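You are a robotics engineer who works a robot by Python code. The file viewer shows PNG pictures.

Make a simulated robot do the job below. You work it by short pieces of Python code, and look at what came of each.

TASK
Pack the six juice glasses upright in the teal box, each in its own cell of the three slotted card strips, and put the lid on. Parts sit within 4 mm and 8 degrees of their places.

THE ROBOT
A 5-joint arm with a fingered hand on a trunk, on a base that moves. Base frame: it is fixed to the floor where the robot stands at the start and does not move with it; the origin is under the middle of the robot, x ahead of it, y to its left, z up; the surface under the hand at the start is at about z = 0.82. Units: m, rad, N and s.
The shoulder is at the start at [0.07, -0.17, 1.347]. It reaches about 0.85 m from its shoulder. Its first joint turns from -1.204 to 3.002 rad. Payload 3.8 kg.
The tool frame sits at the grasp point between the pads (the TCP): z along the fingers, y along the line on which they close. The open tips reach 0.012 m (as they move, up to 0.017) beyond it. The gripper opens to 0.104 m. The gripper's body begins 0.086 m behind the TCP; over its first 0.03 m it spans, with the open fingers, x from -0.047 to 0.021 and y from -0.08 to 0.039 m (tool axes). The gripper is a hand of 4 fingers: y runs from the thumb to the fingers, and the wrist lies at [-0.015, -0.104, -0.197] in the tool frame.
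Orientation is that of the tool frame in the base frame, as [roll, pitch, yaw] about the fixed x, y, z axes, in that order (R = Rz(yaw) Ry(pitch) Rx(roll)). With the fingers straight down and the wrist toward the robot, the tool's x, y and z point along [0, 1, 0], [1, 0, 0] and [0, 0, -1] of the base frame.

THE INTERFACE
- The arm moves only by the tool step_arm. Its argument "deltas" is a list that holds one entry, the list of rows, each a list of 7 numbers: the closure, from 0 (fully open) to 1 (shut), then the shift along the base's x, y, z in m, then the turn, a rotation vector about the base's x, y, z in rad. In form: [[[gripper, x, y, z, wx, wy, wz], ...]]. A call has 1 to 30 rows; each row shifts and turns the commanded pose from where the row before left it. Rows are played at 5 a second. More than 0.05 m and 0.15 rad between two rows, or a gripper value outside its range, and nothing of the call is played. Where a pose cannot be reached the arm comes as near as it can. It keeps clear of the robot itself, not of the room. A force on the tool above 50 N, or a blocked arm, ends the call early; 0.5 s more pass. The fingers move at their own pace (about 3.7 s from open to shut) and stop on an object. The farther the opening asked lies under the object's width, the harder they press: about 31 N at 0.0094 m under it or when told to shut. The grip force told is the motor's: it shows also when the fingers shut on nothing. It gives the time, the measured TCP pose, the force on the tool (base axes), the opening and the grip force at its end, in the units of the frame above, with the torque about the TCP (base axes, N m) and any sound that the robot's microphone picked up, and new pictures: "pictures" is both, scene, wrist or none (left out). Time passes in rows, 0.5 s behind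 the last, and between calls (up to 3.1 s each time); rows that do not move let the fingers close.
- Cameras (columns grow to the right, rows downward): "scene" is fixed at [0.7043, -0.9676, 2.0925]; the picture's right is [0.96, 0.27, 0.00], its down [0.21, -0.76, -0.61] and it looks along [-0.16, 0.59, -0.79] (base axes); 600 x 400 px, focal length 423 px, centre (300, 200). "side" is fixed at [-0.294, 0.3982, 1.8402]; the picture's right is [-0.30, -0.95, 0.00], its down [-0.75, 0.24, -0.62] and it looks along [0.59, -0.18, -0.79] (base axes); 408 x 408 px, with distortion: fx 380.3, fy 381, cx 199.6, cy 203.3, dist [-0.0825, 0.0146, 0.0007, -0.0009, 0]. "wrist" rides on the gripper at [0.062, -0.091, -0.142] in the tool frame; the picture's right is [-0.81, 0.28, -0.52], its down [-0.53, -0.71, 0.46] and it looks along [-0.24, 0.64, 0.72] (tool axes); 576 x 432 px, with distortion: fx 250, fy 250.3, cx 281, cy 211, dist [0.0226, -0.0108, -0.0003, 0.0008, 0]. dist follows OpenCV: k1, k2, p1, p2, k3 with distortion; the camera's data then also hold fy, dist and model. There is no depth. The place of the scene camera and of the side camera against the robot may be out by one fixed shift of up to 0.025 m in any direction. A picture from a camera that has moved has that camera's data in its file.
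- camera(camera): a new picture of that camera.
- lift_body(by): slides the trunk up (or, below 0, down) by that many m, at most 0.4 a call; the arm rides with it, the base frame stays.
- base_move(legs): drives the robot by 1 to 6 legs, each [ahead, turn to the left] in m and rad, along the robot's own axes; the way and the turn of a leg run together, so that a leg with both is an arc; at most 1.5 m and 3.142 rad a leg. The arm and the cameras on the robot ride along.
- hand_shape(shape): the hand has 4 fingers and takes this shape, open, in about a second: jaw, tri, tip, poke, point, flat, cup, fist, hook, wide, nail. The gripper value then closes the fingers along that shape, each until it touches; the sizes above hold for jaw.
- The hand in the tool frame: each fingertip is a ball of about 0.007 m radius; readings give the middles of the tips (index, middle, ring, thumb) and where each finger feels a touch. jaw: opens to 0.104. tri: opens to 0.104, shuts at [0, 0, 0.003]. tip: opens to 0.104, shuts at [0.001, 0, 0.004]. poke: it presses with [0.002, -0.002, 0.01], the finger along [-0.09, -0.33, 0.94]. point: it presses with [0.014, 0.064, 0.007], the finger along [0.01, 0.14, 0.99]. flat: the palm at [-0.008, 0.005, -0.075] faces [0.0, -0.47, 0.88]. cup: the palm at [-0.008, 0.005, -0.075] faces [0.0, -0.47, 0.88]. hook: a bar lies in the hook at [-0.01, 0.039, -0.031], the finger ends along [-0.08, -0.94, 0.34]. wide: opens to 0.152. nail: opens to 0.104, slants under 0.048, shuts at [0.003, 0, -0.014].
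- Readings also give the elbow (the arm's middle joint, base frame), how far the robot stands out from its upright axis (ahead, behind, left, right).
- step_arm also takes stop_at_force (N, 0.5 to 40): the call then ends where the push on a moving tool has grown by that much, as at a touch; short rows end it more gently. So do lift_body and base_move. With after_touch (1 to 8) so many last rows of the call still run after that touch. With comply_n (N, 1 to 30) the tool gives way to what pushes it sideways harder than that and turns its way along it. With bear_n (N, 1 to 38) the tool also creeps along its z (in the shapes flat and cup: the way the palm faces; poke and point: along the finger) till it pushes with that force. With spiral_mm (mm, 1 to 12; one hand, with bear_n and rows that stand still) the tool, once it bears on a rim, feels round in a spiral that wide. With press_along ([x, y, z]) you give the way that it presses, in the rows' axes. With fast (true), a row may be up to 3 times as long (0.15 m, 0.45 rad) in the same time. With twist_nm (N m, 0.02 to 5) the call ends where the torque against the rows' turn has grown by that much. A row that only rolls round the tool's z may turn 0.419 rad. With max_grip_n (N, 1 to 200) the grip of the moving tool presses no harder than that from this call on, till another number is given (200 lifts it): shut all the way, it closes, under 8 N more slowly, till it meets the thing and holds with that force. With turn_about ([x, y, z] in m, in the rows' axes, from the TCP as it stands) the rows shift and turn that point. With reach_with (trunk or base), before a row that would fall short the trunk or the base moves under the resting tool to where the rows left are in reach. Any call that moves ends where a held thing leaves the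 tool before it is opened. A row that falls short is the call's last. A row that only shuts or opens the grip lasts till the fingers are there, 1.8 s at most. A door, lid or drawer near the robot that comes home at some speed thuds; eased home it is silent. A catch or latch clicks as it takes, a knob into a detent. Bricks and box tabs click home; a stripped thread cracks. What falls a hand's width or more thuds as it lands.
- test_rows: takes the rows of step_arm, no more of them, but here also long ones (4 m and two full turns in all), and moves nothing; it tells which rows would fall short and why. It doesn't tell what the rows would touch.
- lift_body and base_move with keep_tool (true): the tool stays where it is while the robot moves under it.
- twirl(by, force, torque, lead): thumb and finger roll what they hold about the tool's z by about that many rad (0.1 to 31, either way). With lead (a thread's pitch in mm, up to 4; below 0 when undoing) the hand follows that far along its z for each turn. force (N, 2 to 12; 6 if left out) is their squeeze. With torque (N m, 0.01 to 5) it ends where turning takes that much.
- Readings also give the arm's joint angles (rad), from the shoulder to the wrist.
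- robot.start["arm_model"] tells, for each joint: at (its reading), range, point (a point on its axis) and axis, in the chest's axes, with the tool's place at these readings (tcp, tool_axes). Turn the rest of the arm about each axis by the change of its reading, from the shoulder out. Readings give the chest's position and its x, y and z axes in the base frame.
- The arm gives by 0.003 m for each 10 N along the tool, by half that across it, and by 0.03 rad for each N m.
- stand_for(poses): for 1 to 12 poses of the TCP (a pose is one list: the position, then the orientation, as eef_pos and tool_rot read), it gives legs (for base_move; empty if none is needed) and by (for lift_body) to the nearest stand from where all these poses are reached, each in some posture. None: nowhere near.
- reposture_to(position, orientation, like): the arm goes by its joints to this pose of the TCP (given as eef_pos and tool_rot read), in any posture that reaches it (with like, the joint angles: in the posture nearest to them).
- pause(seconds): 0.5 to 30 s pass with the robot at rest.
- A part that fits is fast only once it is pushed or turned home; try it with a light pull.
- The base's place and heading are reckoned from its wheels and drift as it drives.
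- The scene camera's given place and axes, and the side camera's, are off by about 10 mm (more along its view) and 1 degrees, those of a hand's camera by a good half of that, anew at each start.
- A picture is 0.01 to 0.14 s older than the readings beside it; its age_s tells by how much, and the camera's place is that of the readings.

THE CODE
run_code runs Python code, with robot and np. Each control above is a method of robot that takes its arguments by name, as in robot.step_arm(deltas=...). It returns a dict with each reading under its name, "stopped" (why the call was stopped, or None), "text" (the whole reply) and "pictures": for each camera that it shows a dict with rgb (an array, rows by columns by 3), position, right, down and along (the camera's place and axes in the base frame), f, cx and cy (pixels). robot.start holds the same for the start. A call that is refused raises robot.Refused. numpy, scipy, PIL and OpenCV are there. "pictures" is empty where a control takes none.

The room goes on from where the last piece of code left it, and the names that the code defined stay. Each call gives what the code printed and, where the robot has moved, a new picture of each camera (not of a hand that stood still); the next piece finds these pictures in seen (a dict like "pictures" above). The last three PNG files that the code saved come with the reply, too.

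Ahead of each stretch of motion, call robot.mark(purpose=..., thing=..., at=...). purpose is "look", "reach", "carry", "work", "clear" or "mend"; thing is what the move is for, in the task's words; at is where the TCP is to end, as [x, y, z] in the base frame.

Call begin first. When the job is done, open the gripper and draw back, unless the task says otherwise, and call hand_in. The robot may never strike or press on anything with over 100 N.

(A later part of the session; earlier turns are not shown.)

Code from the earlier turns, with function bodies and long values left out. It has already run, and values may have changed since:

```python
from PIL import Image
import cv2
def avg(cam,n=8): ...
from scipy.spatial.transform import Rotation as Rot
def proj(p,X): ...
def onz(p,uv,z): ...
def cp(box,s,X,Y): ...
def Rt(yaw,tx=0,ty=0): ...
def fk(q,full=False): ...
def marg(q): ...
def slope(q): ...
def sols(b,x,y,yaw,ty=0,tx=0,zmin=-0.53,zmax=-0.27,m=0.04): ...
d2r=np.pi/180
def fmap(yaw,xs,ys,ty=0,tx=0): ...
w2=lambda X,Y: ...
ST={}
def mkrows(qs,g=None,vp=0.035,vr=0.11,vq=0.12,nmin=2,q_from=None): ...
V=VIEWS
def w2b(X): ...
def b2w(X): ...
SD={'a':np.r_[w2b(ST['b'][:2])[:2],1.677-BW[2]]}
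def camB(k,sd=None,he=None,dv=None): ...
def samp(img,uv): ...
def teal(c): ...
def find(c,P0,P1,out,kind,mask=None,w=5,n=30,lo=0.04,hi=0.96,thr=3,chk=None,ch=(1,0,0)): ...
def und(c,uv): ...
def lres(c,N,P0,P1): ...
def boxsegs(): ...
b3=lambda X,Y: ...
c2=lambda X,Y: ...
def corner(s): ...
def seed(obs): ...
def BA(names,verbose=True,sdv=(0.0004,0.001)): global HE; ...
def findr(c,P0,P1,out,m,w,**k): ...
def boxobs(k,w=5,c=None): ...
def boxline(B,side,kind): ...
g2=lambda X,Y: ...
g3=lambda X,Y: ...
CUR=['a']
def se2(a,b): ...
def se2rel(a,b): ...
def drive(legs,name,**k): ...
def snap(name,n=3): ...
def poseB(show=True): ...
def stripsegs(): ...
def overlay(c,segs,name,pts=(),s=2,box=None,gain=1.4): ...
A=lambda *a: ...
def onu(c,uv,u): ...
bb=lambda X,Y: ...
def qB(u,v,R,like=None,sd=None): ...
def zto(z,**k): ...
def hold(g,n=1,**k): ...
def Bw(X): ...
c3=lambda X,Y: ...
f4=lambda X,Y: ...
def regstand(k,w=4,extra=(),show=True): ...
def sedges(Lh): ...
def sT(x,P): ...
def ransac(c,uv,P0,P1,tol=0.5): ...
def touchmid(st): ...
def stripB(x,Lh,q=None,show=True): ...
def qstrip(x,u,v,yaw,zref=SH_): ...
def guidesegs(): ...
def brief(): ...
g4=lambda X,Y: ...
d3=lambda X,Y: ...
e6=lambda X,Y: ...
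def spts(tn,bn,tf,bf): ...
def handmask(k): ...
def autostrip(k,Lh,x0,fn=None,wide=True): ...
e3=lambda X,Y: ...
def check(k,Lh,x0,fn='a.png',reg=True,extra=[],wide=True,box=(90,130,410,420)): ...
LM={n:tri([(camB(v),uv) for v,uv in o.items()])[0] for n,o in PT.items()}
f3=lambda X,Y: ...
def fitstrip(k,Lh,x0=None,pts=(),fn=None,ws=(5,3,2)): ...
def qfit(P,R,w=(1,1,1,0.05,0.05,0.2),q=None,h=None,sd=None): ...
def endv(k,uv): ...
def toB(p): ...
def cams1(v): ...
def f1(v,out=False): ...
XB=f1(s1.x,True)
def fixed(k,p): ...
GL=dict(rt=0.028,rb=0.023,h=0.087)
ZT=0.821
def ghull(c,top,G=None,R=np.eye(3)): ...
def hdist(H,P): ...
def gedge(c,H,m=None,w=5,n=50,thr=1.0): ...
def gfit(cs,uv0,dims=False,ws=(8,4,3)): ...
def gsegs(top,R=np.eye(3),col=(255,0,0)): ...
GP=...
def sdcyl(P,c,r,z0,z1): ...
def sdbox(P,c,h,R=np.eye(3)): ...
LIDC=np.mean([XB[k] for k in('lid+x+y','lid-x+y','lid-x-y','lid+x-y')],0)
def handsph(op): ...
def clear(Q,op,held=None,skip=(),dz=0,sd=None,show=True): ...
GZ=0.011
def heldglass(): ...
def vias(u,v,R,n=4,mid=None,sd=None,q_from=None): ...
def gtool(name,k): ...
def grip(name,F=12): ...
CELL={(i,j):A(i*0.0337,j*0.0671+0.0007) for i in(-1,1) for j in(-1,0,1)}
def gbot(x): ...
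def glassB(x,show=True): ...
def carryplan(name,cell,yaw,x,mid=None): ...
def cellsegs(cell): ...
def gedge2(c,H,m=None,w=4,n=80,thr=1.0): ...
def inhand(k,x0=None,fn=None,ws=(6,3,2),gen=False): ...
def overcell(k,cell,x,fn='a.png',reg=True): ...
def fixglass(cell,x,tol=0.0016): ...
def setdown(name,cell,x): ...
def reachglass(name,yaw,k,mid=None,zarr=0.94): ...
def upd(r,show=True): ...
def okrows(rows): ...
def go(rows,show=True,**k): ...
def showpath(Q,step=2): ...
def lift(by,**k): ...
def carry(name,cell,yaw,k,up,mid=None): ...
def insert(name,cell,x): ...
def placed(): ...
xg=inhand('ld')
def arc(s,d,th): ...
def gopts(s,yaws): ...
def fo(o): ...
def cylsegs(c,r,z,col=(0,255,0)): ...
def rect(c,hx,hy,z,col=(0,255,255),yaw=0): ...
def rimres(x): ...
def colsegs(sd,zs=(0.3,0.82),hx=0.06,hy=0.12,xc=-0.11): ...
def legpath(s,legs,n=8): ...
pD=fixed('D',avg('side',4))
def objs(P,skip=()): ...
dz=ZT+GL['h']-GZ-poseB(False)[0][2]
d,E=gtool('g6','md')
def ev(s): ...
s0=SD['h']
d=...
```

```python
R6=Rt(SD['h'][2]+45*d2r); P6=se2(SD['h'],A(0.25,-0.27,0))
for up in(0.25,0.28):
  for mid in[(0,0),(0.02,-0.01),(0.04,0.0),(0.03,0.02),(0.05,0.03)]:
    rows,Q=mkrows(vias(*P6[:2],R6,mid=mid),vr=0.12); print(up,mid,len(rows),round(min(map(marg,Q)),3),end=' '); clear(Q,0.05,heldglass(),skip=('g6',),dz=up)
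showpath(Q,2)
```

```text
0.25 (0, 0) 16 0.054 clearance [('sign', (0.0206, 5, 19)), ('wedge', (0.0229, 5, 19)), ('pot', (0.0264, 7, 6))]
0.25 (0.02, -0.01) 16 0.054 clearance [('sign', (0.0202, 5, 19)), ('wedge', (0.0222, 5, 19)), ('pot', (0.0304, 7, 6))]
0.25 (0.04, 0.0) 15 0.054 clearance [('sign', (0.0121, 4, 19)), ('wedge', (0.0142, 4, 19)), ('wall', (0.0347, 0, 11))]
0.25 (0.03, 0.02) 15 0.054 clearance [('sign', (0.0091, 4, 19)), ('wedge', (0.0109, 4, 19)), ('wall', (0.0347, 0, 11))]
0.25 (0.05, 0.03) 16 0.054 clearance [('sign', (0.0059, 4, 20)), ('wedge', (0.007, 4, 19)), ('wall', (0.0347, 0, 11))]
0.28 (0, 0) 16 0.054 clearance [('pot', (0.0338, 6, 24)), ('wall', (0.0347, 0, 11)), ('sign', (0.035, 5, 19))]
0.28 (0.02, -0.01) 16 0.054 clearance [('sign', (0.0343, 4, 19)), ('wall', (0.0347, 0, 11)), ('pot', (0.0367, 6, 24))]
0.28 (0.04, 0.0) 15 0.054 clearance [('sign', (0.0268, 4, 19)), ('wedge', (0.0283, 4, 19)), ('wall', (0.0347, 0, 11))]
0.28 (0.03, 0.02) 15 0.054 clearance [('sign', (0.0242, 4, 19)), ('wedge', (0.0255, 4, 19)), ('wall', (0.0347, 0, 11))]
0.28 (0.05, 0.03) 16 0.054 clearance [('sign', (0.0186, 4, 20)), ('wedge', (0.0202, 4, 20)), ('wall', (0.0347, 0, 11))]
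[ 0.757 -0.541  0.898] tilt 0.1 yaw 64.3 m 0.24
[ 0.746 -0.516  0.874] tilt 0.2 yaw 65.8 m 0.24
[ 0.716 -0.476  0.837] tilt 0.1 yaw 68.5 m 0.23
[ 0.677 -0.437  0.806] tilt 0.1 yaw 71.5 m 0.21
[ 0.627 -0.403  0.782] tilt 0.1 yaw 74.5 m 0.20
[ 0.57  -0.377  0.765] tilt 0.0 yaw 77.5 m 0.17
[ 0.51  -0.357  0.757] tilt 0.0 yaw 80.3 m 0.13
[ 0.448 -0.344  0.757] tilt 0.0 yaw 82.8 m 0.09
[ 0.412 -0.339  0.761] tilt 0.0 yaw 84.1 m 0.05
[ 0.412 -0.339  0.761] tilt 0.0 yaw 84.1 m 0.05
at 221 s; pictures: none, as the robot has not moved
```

```python
cell=(-1,1)
robot.mark(purpose='carry',thing='sixth juice glass',at=Bw([*CELL[cell],0.9]))
lift(0.28); assert not ST['stopped'] and ST['finger_force']>8 and ST['opening']>0.042
snap('me',2); x=inhand('me',xg,fn='a.png',gen=True); assert np.abs(x[3:]).max()<0.1
R6=Rt(SD['h'][2]+45*d2r)@Rot.from_rotvec([x[3],x[4],0]).as_matrix().T
rows,Q=mkrows(vias(*P6[:2],R6,mid=(0.01,-0.005)),vr=0.12); print(len(rows),min(map(marg,Q))); assert clear(Q,0.05,heldglass(),skip=('g6',))>0.02
go(rows,False); brief(); print(ST['short']); snap('mf',2); x=inhand('mf',x,fn='b.png',gen=True); glassB(x)
```

```text
t 224.3 op 0.047 F 11.5 force [0.0, 0.4, -1.2] tips [0.0083, 0.0276, 0.0051] [-0.0081, 0.0288, 0.0037] [-0.0004, -0.0345, 0.0024] None
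me top mm [ -2.6  -1.2 -11.4] tilt deg [0.9 2.3] bottom mm [ 0.9 -2.7 75.9] 26 0.19
16 0.06375282060442888
clearance [('sign', (0.0338, 5, 19)), ('wall', (0.0348, 0, 11)), ('wedge', (0.0355, 5, 19))]
z window -0.003 0.001
t 228.0 op 0.047 F 12.2 force [-0.1, -0.4, -0.6] tips [0.0083, 0.0276, 0.0051] [-0.0081, 0.0288, 0.0037] [-0.0004, -0.0345, 0.0024] None
False
mf top mm [ -1.8  -1.1 -11.4] tilt deg [1. 2.] bottom mm [ 1.2 -2.6 75.9] 28 0.19
glass bottom [  54.6 -650.6  961.9] top [  53.9 -650.4 1049.3]
at 228 s; pictures: scene, wrist, side, a.png, b.png
```

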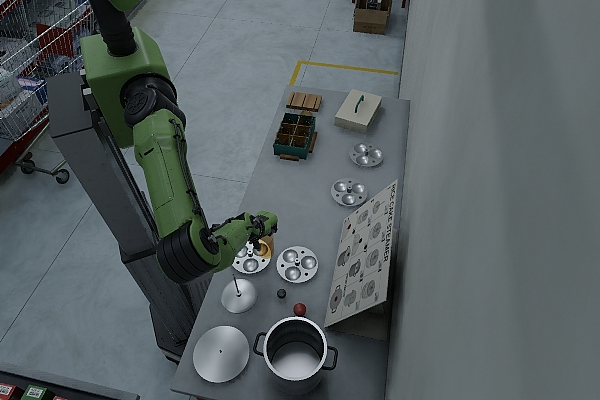

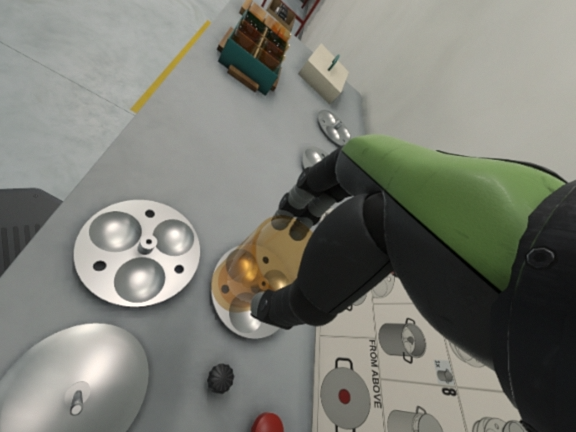

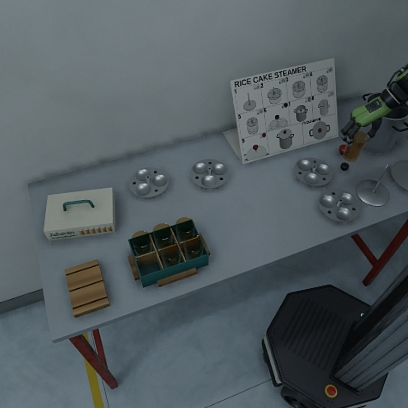

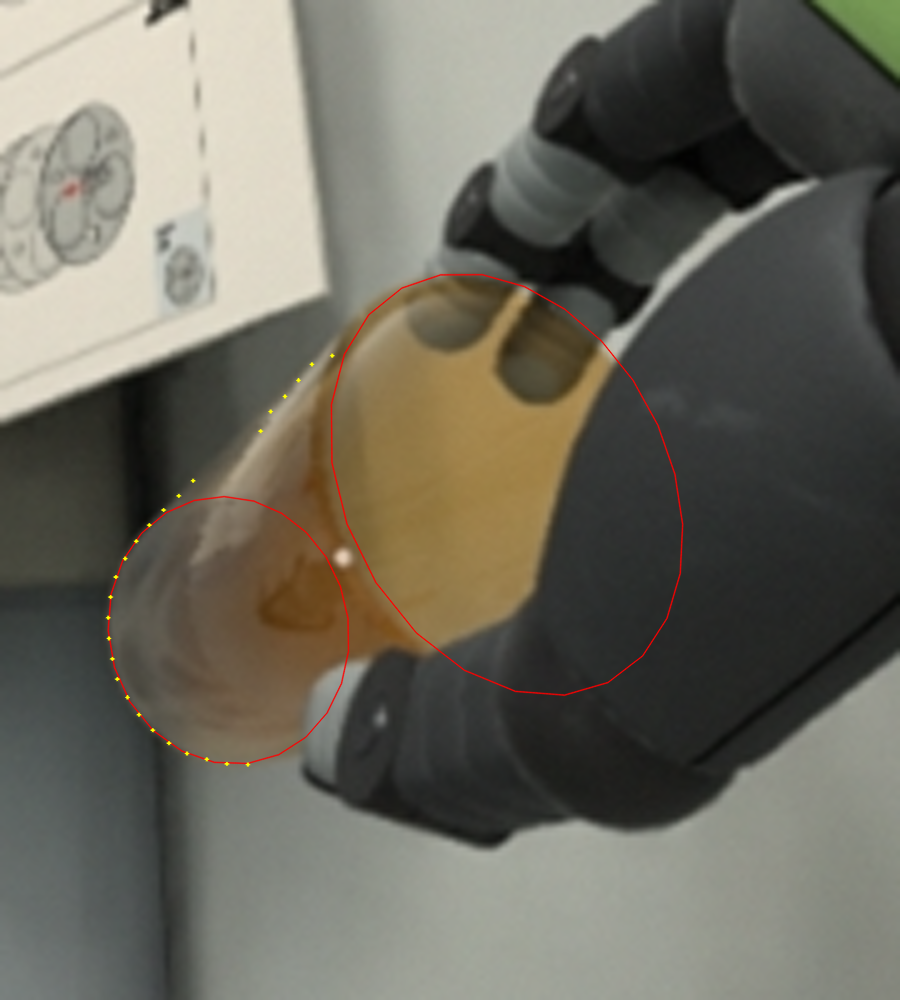

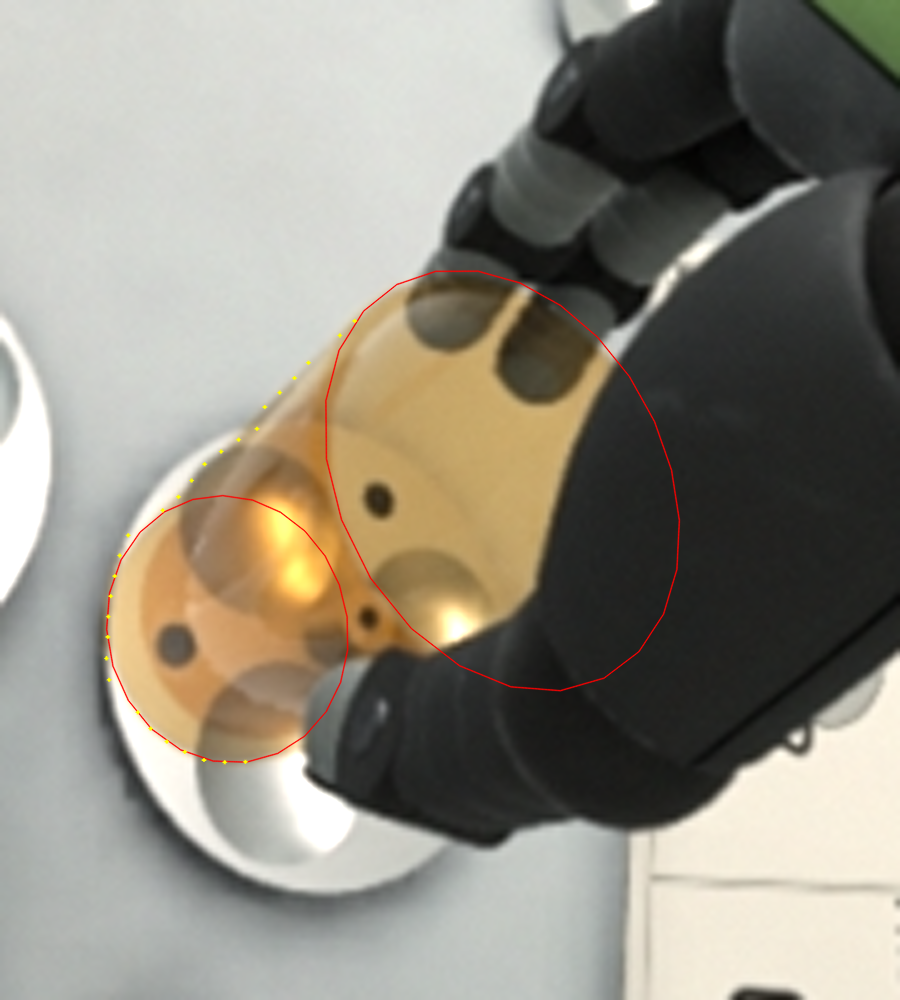

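```python
x=inhand('mf',A(-0.0005,-0.0026,-0.012,0,0.015),gen=True)
legs=[[0,0.94],[0.387,0]]
S=legpath(SD[CUR[0]],legs); assert clear([ST['q']]*len(S),0.05,heldglass(),skip=('g6',),sd=S)>0.03
r=drive(legs,'i'); print(r['stopped']); brief(); snap('mg'); x=inhand('mg',x,gen=True); poseB(); glassB(x)
overlay(camB('mg'),boxsegs(),'a.png',s=2,gain=1.6)
```

```text
mf top mm [ -1.2  -2.8 -12. ] tilt deg [-0.1  1.6] bottom mm [ 1.2 -2.6 75.4] 29 0.25
clearance [('g4', (0.0494, 14, 26)), ('g5', (0.0494, 15, 26)), ('g1', (0.0507, 16, 23))]
clock: 232.7 | eef_pos: [0.2726, 0.3605, 1.038] | tool_rot: [3.129, 0.04, -2.282] | force: [-0.5, 1.1, -1.5] | wrist_torque: [-0.03, -0.01, 0.0] | opening: 0.0466 | finger_force: 11.6 | fingertips: [[0.0083, 0.0276, 0.0051], [-0.0081, 0.0288, 0.0037], [-0.0261, -0.0041, -0.0656], [-0.0004, -0.0345, 0.0024]] | touch: [[0.0071, 0.0237, 0.004], [-0.0092, 0.0243, 0.0037], -, [-0.0001, -0.0298, 0.0029]] | joint angles: [-1.089, 1.475, 0.0, 2.255, 0.0, -0.258, 0.78] | trunk travel left (down, up): [-0.933, 0.007] | robot x, y, heading: [0.0194, 0.0867, 1.64]
odo [0.2139 0.3052 0.955 ] stand [-0.3047 -0.1962  1.5618]
None
t 232.7 op 0.0466 F 11.6 force [-0.5, 1.1, -1.5] tips [0.0083, 0.0276, 0.0051] [-0.0081, 0.0288, 0.0037] [-0.0004, -0.0345, 0.0024] None
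mg top mm [ -1.2  -2.7 -12.1] tilt deg [0.3 0.9] bottom mm [ 0.1 -3.1 75.3] 30 0.14
B: TCP [-0.0315  0.0512  1.0389] yaw 134.60 tilt x,y [-0.88 -2.41] offs [ 0.0004  0.0004 -0.0001] [-0.0035 -0.0007  0.0013]
glass bottom [-28.   51.9 963.6] top [ -29.    49.6 1051. ]
at 233 s; pictures: scene, wrist, side, a.png
```

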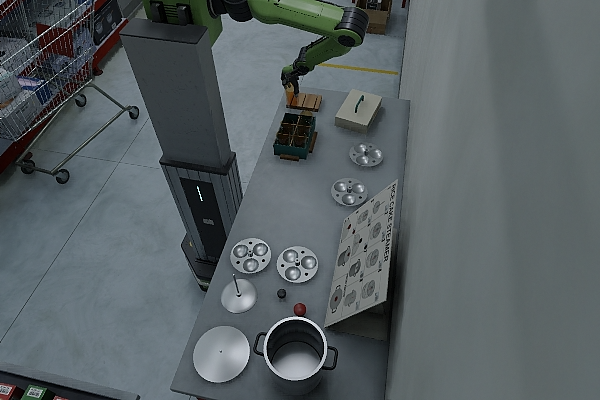

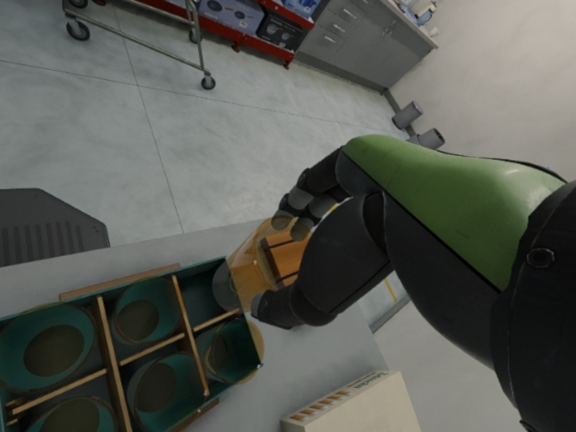

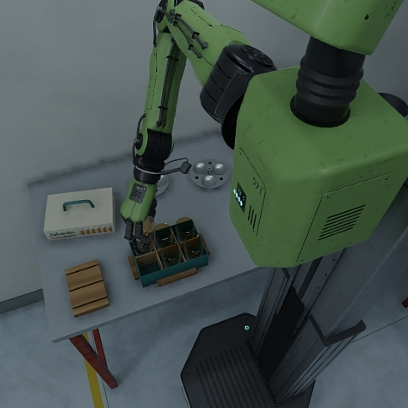

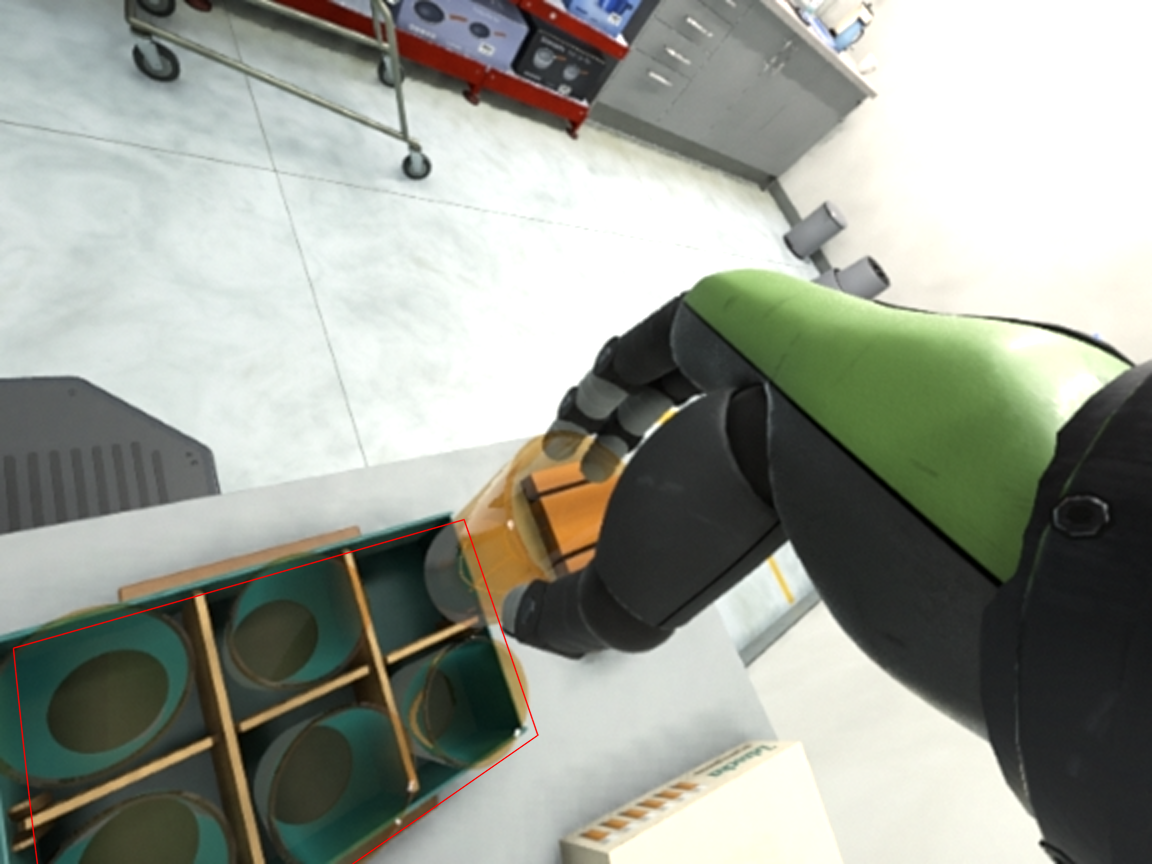

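```python
seed([('mg',(-1,1),w2(449,514)),('mg',(1,1),w2(525,730))])
pts=regstand('mg',w=5); pts=regstand('mg',w=3); poseB(); b,t=glassB(x); print((b[:2]-CELL[cell])*1000)
print({k:(v,proj(camB('mg'),v)[0]*2) for k,v in LM.items()} if isinstance(list(LM.values())[0],np.ndarray) else LM)
lidc=[XB[k] for k in('lid+x+y','lid-x+y','lid-x-y','lid+x-y')]
overlay(camB('mg'),boxsegs()+placed()+[(lidc[i],lidc[(i+1)%4],(0,0,255)) for i in range(4)],'a.png',pts,s=2,gain=1.3)
print(ev(SD['i']))
```

```text
seed [-0.3047 -0.1962  1.5618] [-0.3036 -0.184   1.5456] [ 0.1  0.3 -0.2 -0.2]
stand i [-0.301  -0.184   1.5516] [((1, 0), 'ridge', 12, np.float64(0.23)), ((-1, 0), 'ridge', 27, np.float64(-0.23))]
stand i [-0.3005 -0.184   1.555 ] [((1, 0), 'ridge', 10, np.float64(0.27)), ((-1, 0), 'ridge', 27, np.float64(-0.33))]
B: TCP [-0.0256  0.0615  1.0389] yaw 134.21 tilt x,y [-0.88 -2.41] offs [ 0.0004  0.0004 -0.0001] [-0.0035 -0.0007  0.0013]
glass bottom [-22.1  62.2 963.6] top [ -23.2   59.9 1051. ]
[11.6097 -5.6332]
{'Ln': (array([0.0401, 0.16  , 0.8804]), array([575.5437, 641.6873])), 'Lf': (array([0.0399, 0.3514, 0.8778]), array([721.881 , 555.9468])), 'S1f': (array([-0.014 ,  0.314 ,  0.8821]), array([675.9996, 509.7115])), 'rk1': (array([0.0592, 0.2053, 0.8207]), array([582.1394, 651.9792])), 'rk2': (array([0.0599, 0.2046, 0.8403]), array([596.7455, 650.1934])), 'rk3': (array([0.0597, 0.3053, 0.8394]), array([672.2266, 602.7709])), 'wh1': (array([-1.5845,  0.1563,  0.07  ]), array([151.9925,  58.6573])), 'wh2': (array([-1.8473,  0.1862,  0.0727]), array([149.6802,  -5.4415])), 'gd-': (array([-0.0058, -0.0929,  0.8764]), array([ 20.314 , 806.9114])), 'gd+': (array([ 0.007 , -0.0927,  0.8775]), array([ 25.581, 845.289])), 'gdb+': (array([ 0.0068, -0.0928,  0.8236]), array([ 47.3791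, 826.8642])), 'gdb-': (array([-0.002 , -0.0922,  0.8262]), array([ 45.5861, 804.5835])), 'S1n': (array([-0.0154,  0.1929,  0.8798]), array([577.8604, 548.2204])), 'S2n': (array([-0.0696,  0.1928,  0.8801]), array([550.6725, 480.9545])), 'S2f': (array([-0.0697,  0.3179,  0.8793]), array([650.1865, 454.1572]))}
[-0.4315  0.9323  0.0657 -0.2721  2.3599  0.1242]
at 233 s; pictures: a.png
```

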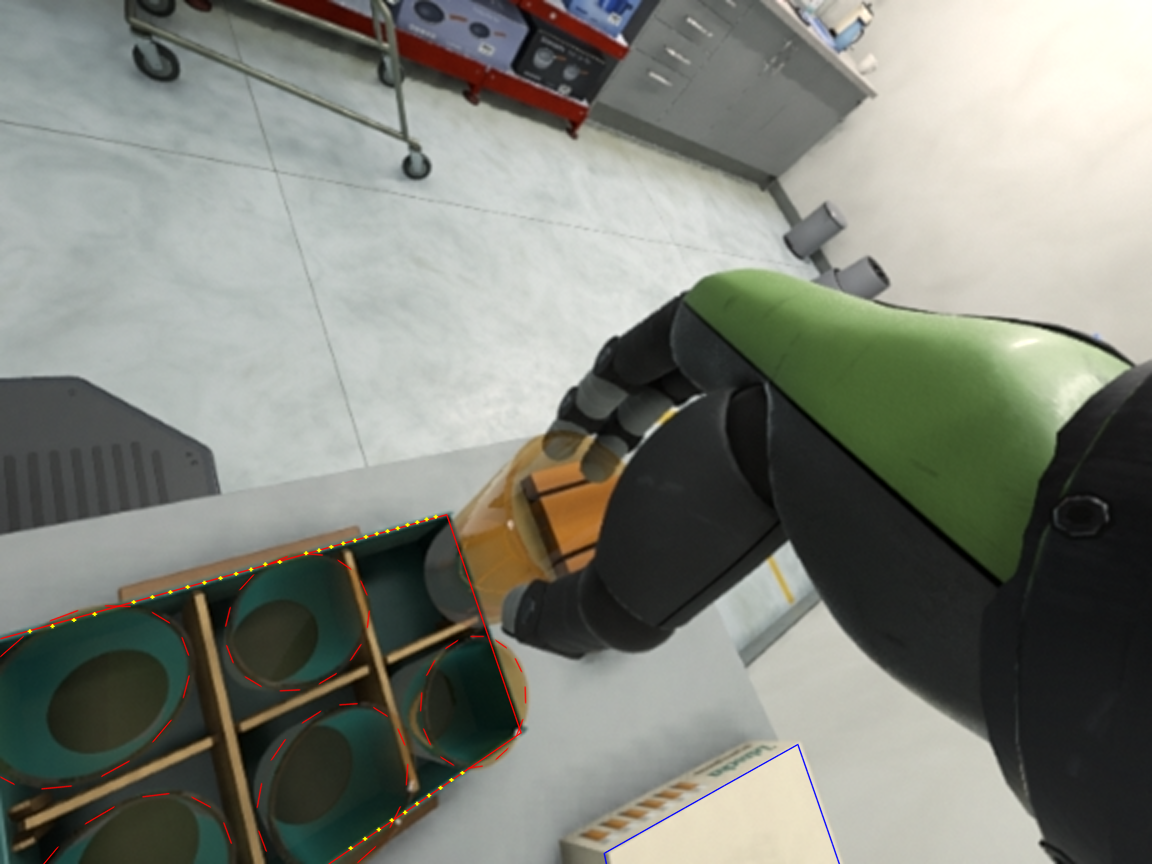

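```python
overlay(camB('mg'),boxsegs()[:0]+cellsegs(cell),'a.png',[proj(camB('mg'),corner(s))[0] for s in((-1,1),(1,1))],s=8,box=(150,240,290,410),gain=1.8)
overlay(camB('ma'),cellsegs(cell),'b.png',[proj(camB('ma'),corner(s))[0] for s in((-1,1),(1,1))],s=10,box=(180,255,300,385),gain=1.8)
```

```text
at 233 s; pictures: a.png, b.png
```

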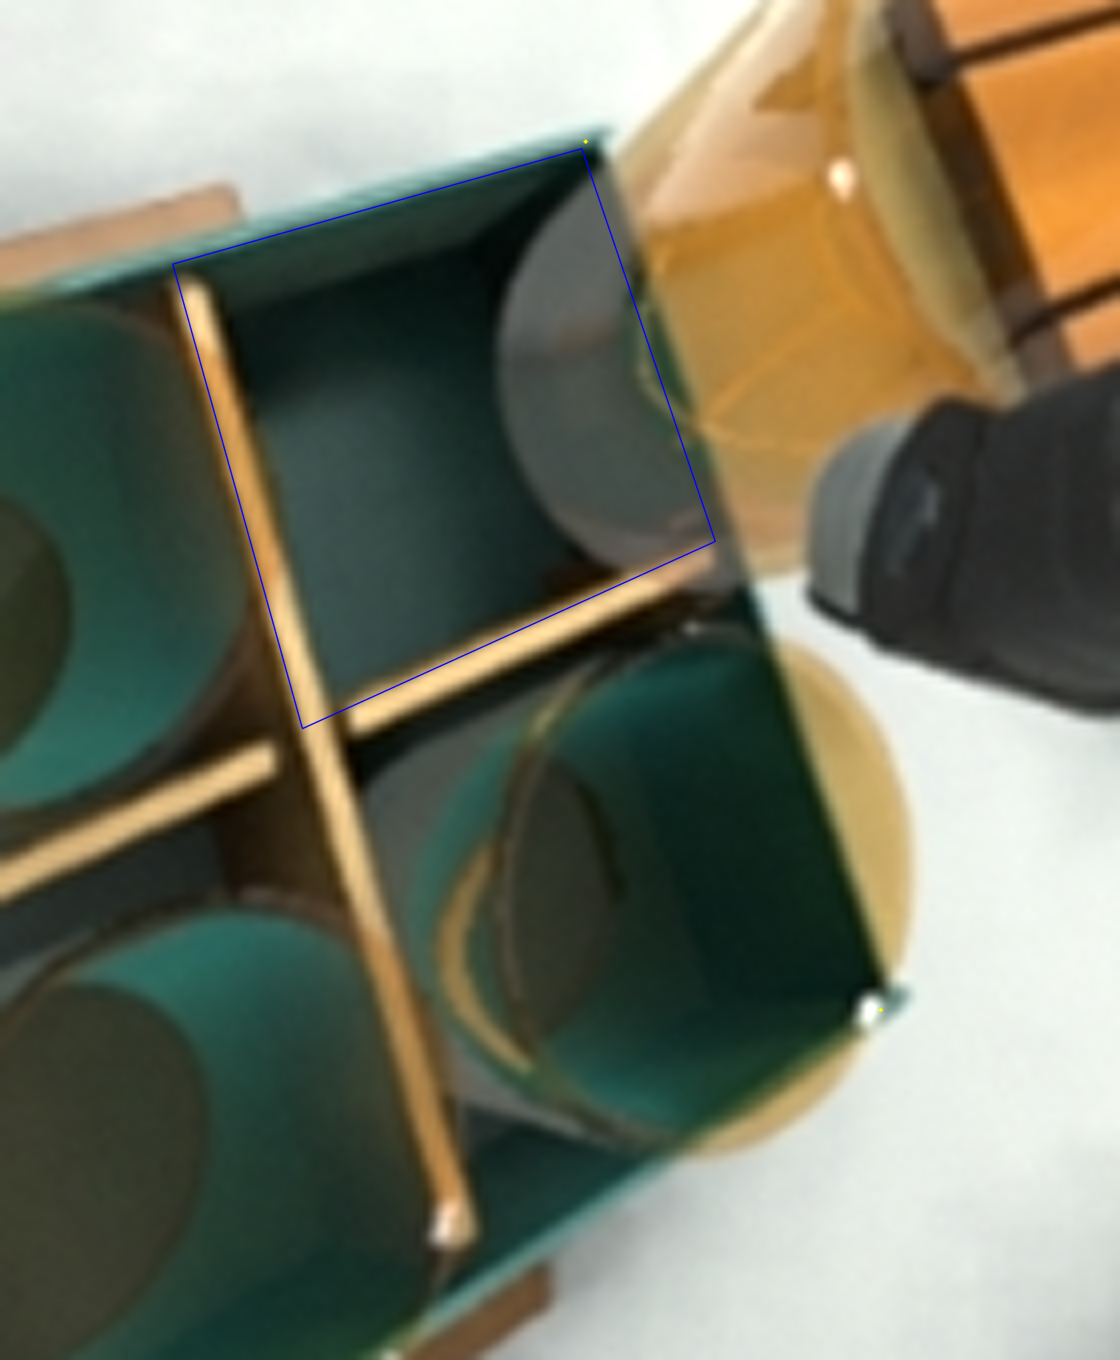

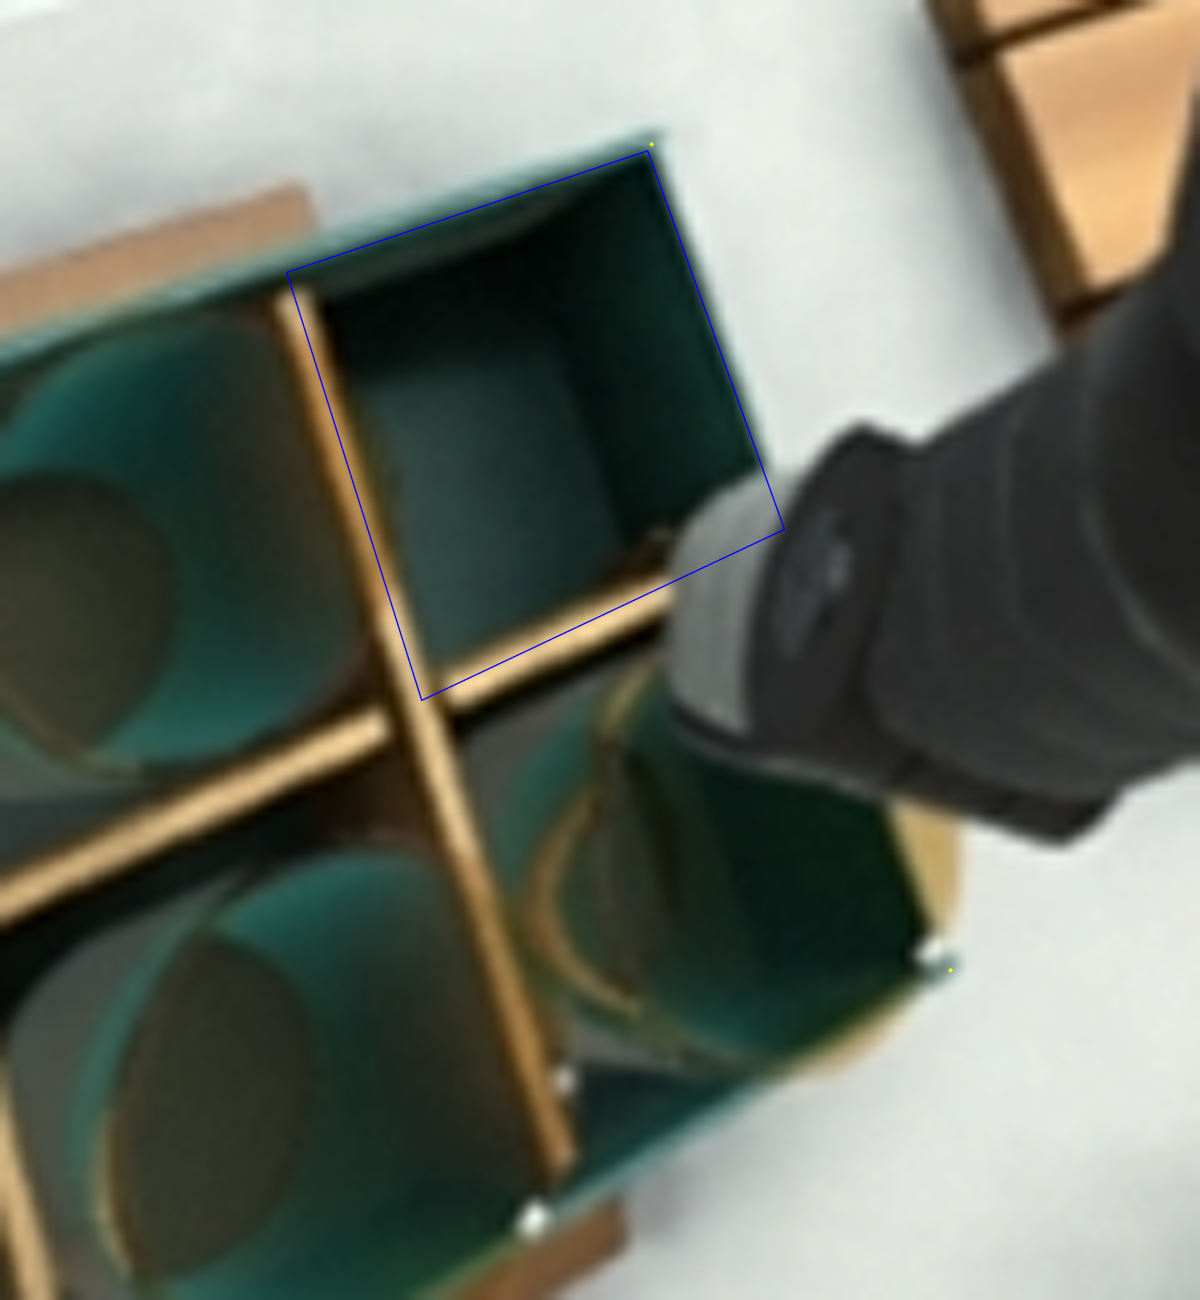

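```python
bG=(150,240,290,410); bA=(180,255,300,385)
fe=[((296,293),(190,281)),((384,724),(273,755)),((449,694),(353,722)),((560,1166),(458,1240))]
ex=[(corner((-1,1)),cp(bG,8,600,139)),(corner((1,1)),cp(bG,8,898,1000))]
for i,(a,b_) in enumerate(fe):
    X=onz(camB('ma'),cp(bA,10,*a),0.878); LM['st%d'%i]=X; print(X); ex.append((X,cp(bG,8,*b_)))
ex.append((LM['wh1'],w2(155,61)))
pts=regstand('mg',w=3,extra=ex); print([(proj(camB('mg'),X)[0]-uv).round(1) for X,uv in ex]); poseB(); b,t=glassB(x); print((b[:2]-CELL[cell])*1000)
print(ev(SD['i']))
R=Rt(135*d2r)@Rot.from_rotvec([x[3],x[4],0]).as_matrix().T; tt=CELL[cell]-(R@gbot(x))[:2]; q=qB(*tt,R); print(q,marg(q),fk(q)[0][2]-fk(ST['q'])[0][2])
```

```text
[-0.0624  0.0368  0.878 ]
[-0.0008  0.0302  0.878 ]
[-0.0007  0.0405  0.878 ]
[0.0612 0.0354 0.878 ]
stand i [-0.3002 -0.1867  1.5566] [((1, 0), 'ridge', 11, np.float64(0.14)), ((-1, 0), 'ridge', 28, np.float64(-0.36))]
[array([-0.2, -0. ]), array([-0.7,  0.4]), array([1.3, 0.2]), array([ 0.3, -0.8]), array([-0.2, -0.9]), array([-0.5, -0.2]), array([-0.1, -0.6])]
B: TCP [-0.0258  0.0592  1.0389] yaw 134.31 tilt x,y [-0.88 -2.41] offs [ 0.0004  0.0004 -0.0001] [-0.0035 -0.0007  0.0013]
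glass bottom [-22.2  59.9 963.6] top [ -23.3   57.6 1051. ]
[11.4663 -7.8592]
[-0.4304  0.9356  0.0698 -0.2683  2.4307  0.1287]
[-1.0751  1.5694  0.      2.2907  0.     -0.2796  0.8779] 0.07681606579744393 0.013950285728204614
at 233 s; pictures: none, as the robot has not moved
```

```python
fixglass(cell,x); assert not ST['short']; b,t=glassB(x); assert np.abs(b[:2]-CELL[cell]).max()<0.004
lift(0.895-b[2]); x2=overcell('mh',cell,x,reg=False)
overlay(camB('mh'),boxsegs(),'b.png',[proj(camB('mh'),LM['st%d'%i])[0] for i in range(4)],s=4,box=(90,150,390,432),gain=1.7)
```

```text
z window -0.004 0.002
glass bottom [-33.6  65.7 976.5] top [ -33.7   65.6 1063.9]
glass bottom [-33.6  65.7 976.5] top [ -33.7   65.6 1063.9]
t 235.1 op 0.0466 F 12.0 force [0.0, -0.3, -0.7] tips [0.0083, 0.0276, 0.0051] [-0.0081, 0.0288, 0.0037] [-0.0004, -0.0345, 0.0024] None
mh top mm [ -1.2  -2.5 -12.2] tilt deg [0.5 0.9] bottom mm [ 0.1 -3.2 75.2] 29 0.06
glass bottom [-33.6  66.7 895. ] top [-33.8  66.6 982.5]
offset from cell mm [ 0.1 -1.1]
at 235 s; pictures: scene, wrist, side, a.png, b.png
```

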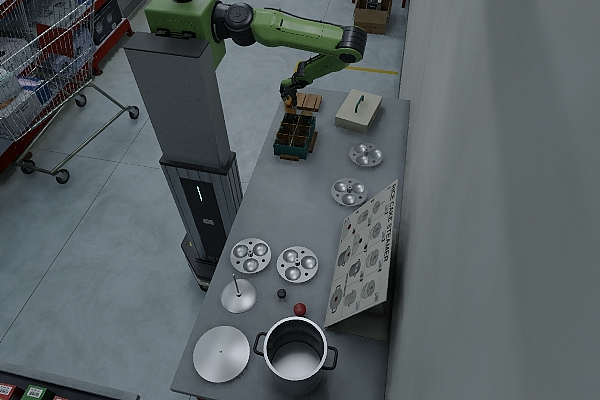

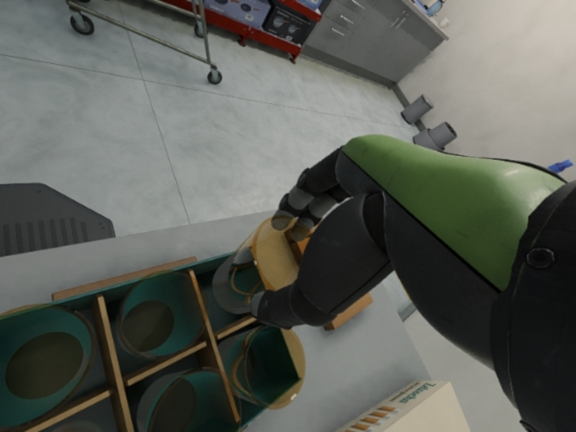

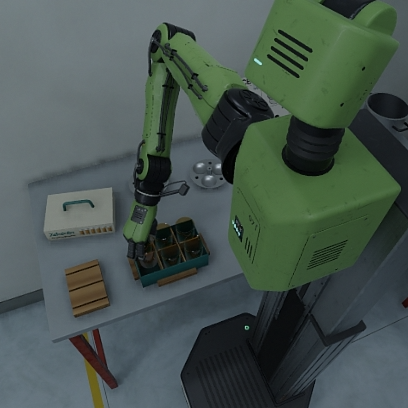

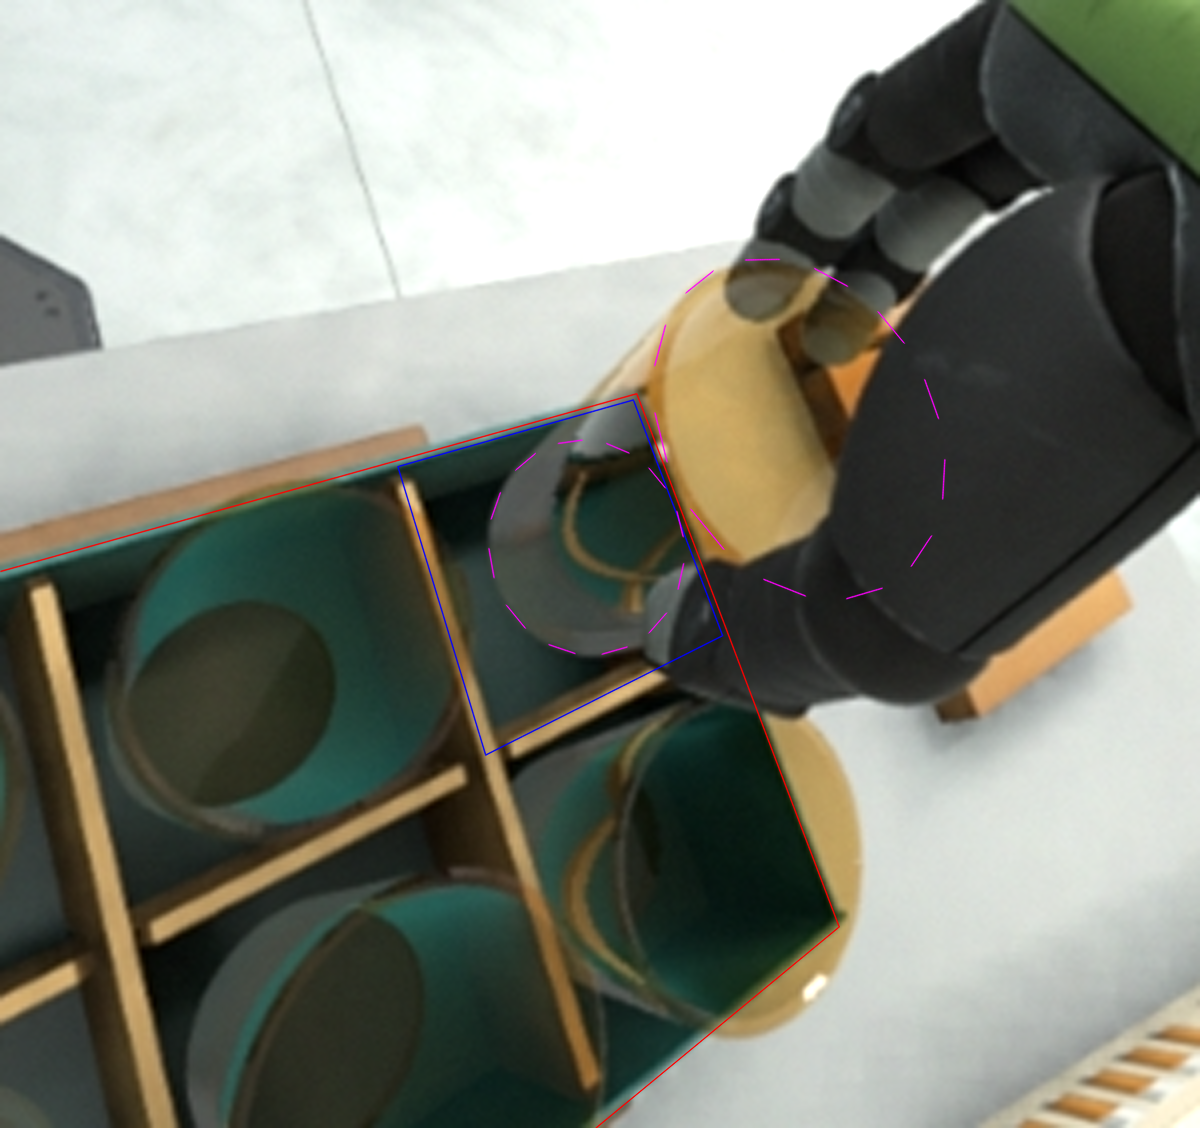

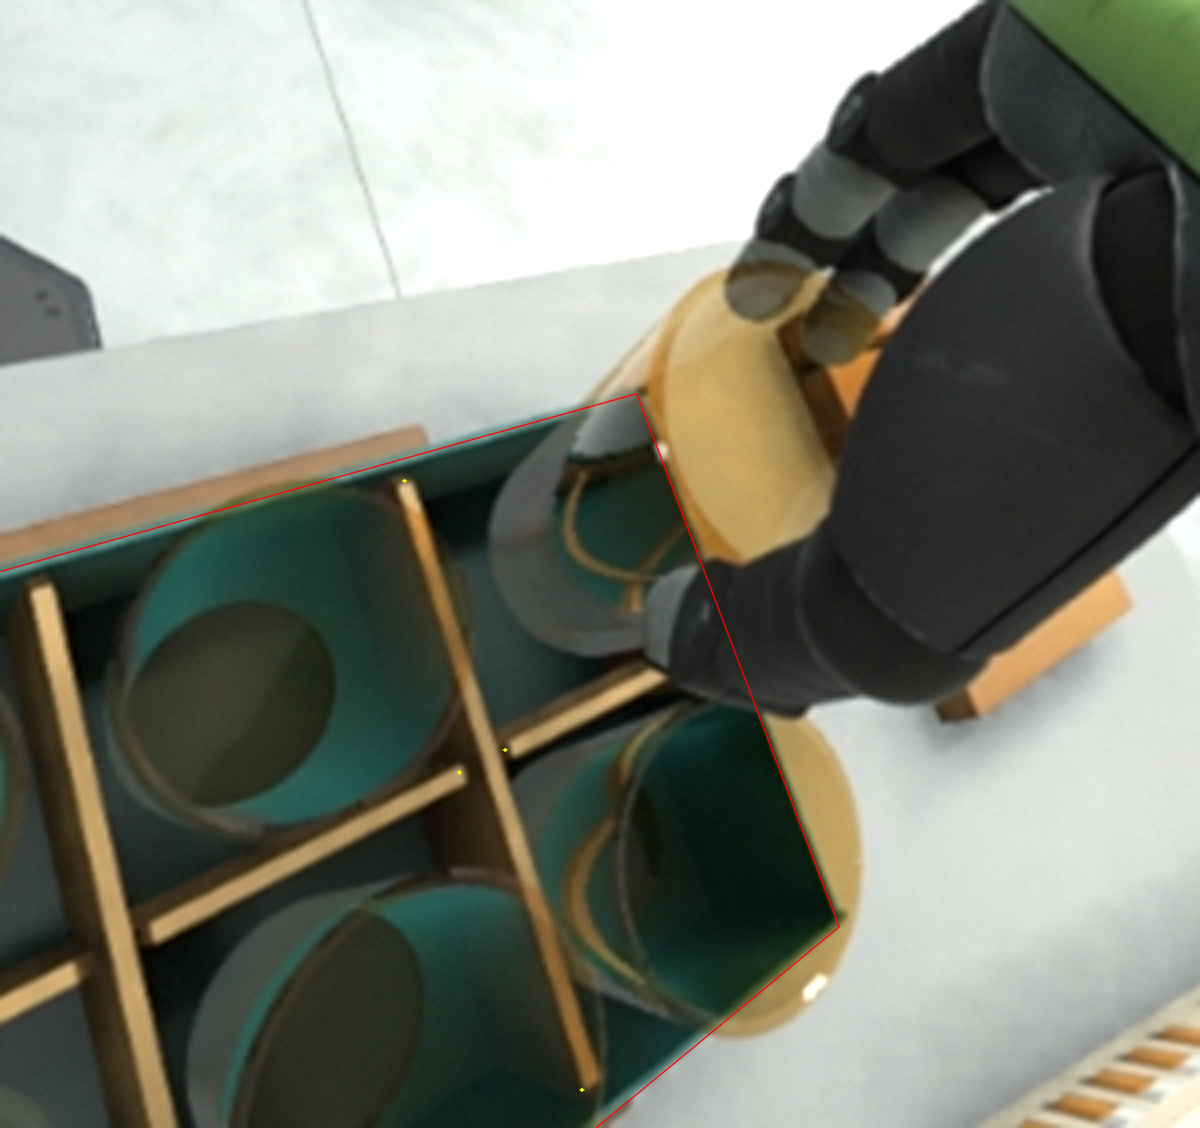

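```python
insert('g6',cell,x2); snap('mi'); poseB(); print(GP['g6'])
```

```text
glass bottom [-33.6  66.7 895. ] top [-33.8  66.6 982.5]
clearance [('g5', (0.0045, 0, 7)), ('box', (0.0045, 0, 6)), ('g1', (0.0115, 0, 7))]
t 236.4 op 0.046 F 12.3 force [-0.6, 0.2, -0.6] tips [0.0083, 0.0276, 0.0051] [-0.0089, 0.0294, 0.0045] [-0.0004, -0.0345, 0.0024] None
!! stopped: the force on the tool changed by as much as was asked; the commanded pose is now the measured one
t 237.8 op 0.0465 F 11.7 force [0.0, 0.4, -0.7] tips [0.0083, 0.0276, 0.0051] [-0.0077, 0.0285, 0.0042] [-0.0004, -0.0345, 0.0024] the force on the tool changed by as much as was asked; the commanded pose is now the measured one
glass bottom [-32.7  65.9 824.1] top [-33.1  65.8 911.5]
t 239.1 op 0.0668 F 0.0 force [-0.1, 0.0, -0.2] tips [0.0092, 0.0397, 0.0037] [-0.0074, 0.0398, 0.0041] [0.0005, -0.0426, 0.0027] None
B: TCP [-0.0357  0.0669  0.8994] yaw 134.21 tilt x,y [-0.29 -1.01] offs [-0.0005  0.0003  0.0003] [-0.0008  0.0001 -0.0001]
[-0.0327  0.0659  0.8235]
at 239 s; pictures: scene, wrist, side
```

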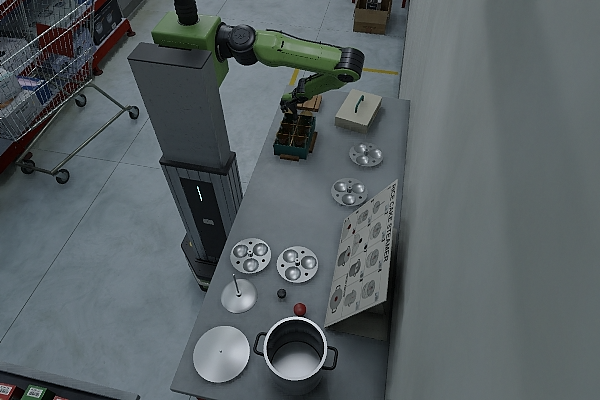

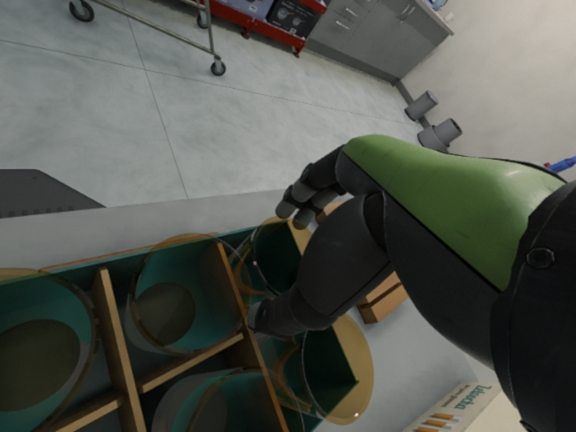

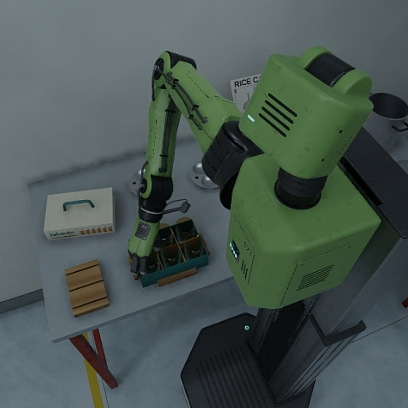

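```python
pS=fixed('S',avg('scene',10)); pD=fixed('D',avg('side',10))
hc=A(0.2433,0.219,0.895); L=[]
for k in V:
    try: c=camB(k)
    except Exception as e: continue
    D=hc-c['position']
    if D@c['along']/np.linalg.norm(D)<0.5: continue
    uv=proj(c,hc)[0]
    if 20<uv[0]<556 and 20<uv[1]<412 and not (uv[0]>280 and 130<uv[1]<340): L.append((round(np.linalg.norm(D),3),k,uv.round(0),c['position'].round(2)))
for l in sorted(L,key=lambda t:t[0]): print(l)
```

```text
(np.float64(0.533), 'kg', array([471., 343.]), array([-0.04, -0.18,  1.11]))
(np.float64(0.557), 'la', array([440., 345.]), array([-0.04, -0.18,  1.16]))
(np.float64(0.58), 'kf', array([415., 347.]), array([-0.04, -0.18,  1.21]))
(np.float64(0.755), 'lc', array([407.,  84.]), array([ 0.18, -0.52,  1.04]))
(np.float64(0.756), 'ld', array([407.,  84.]), array([ 0.18, -0.52,  1.04]))
(np.float64(0.767), 'lb', array([389., 102.]), array([ 0.18, -0.52,  1.09]))
(np.float64(0.776), 'le', array([379., 110.]), array([ 0.18, -0.52,  1.12]))
(np.float64(0.999), 'mb', array([265.,  36.]), array([ 0.22, -0.71,  1.26]))
(np.float64(1.025), 'mf', array([333.,  61.]), array([-0.03, -0.73,  1.17]))
at 239 s; pictures: none, as the robot has not moved
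```

```python
def cropat(c,X,h,s,gain=1.3):
    uv=proj(c,X)[0]; x0,y0=int(uv[0])-h,int(uv[1])-h; im=np.pad(np.array(c['rgb'],np.float32),((h,h),(h,h),(0,0)))[y0+h:y0+3*h,x0+h:x0+3*h]
    return np.clip(cv2.resize(im,None,fx=s,fy=s,interpolation=cv2.INTER_CUBIC)*gain,0,255).astype(np.uint8),(x0,y0,x0+2*h,y0+2*h)
cs=[pS,pD,camB('kg'),camB('la')]; o=[cropat(c,hc-[0,0,0.01],30,10,gn) for c,gn in zip(cs,(1.6,1.6,1.1,1.1))]
Image.fromarray(np.vstack([np.hstack([o[0][0],o[1][0]]),np.hstack([o[2][0],o[3][0]])])).save('a.png'); bx=[x_[1] for x_ in o]; print(bx)
overlay(camB('kg'),[(lidc[i],lidc[(i+1)%4],(0,0,255)) for i in range(4)],'b.png',s=6,box=(380,270,576,432),gain=1.05)
```

```text
[(328, 73, 388, 133), (47, 175, 107, 235), (434, 313, 494, 373), (404, 315, 464, 375)]
at 239 s; pictures: a.png, b.png
```

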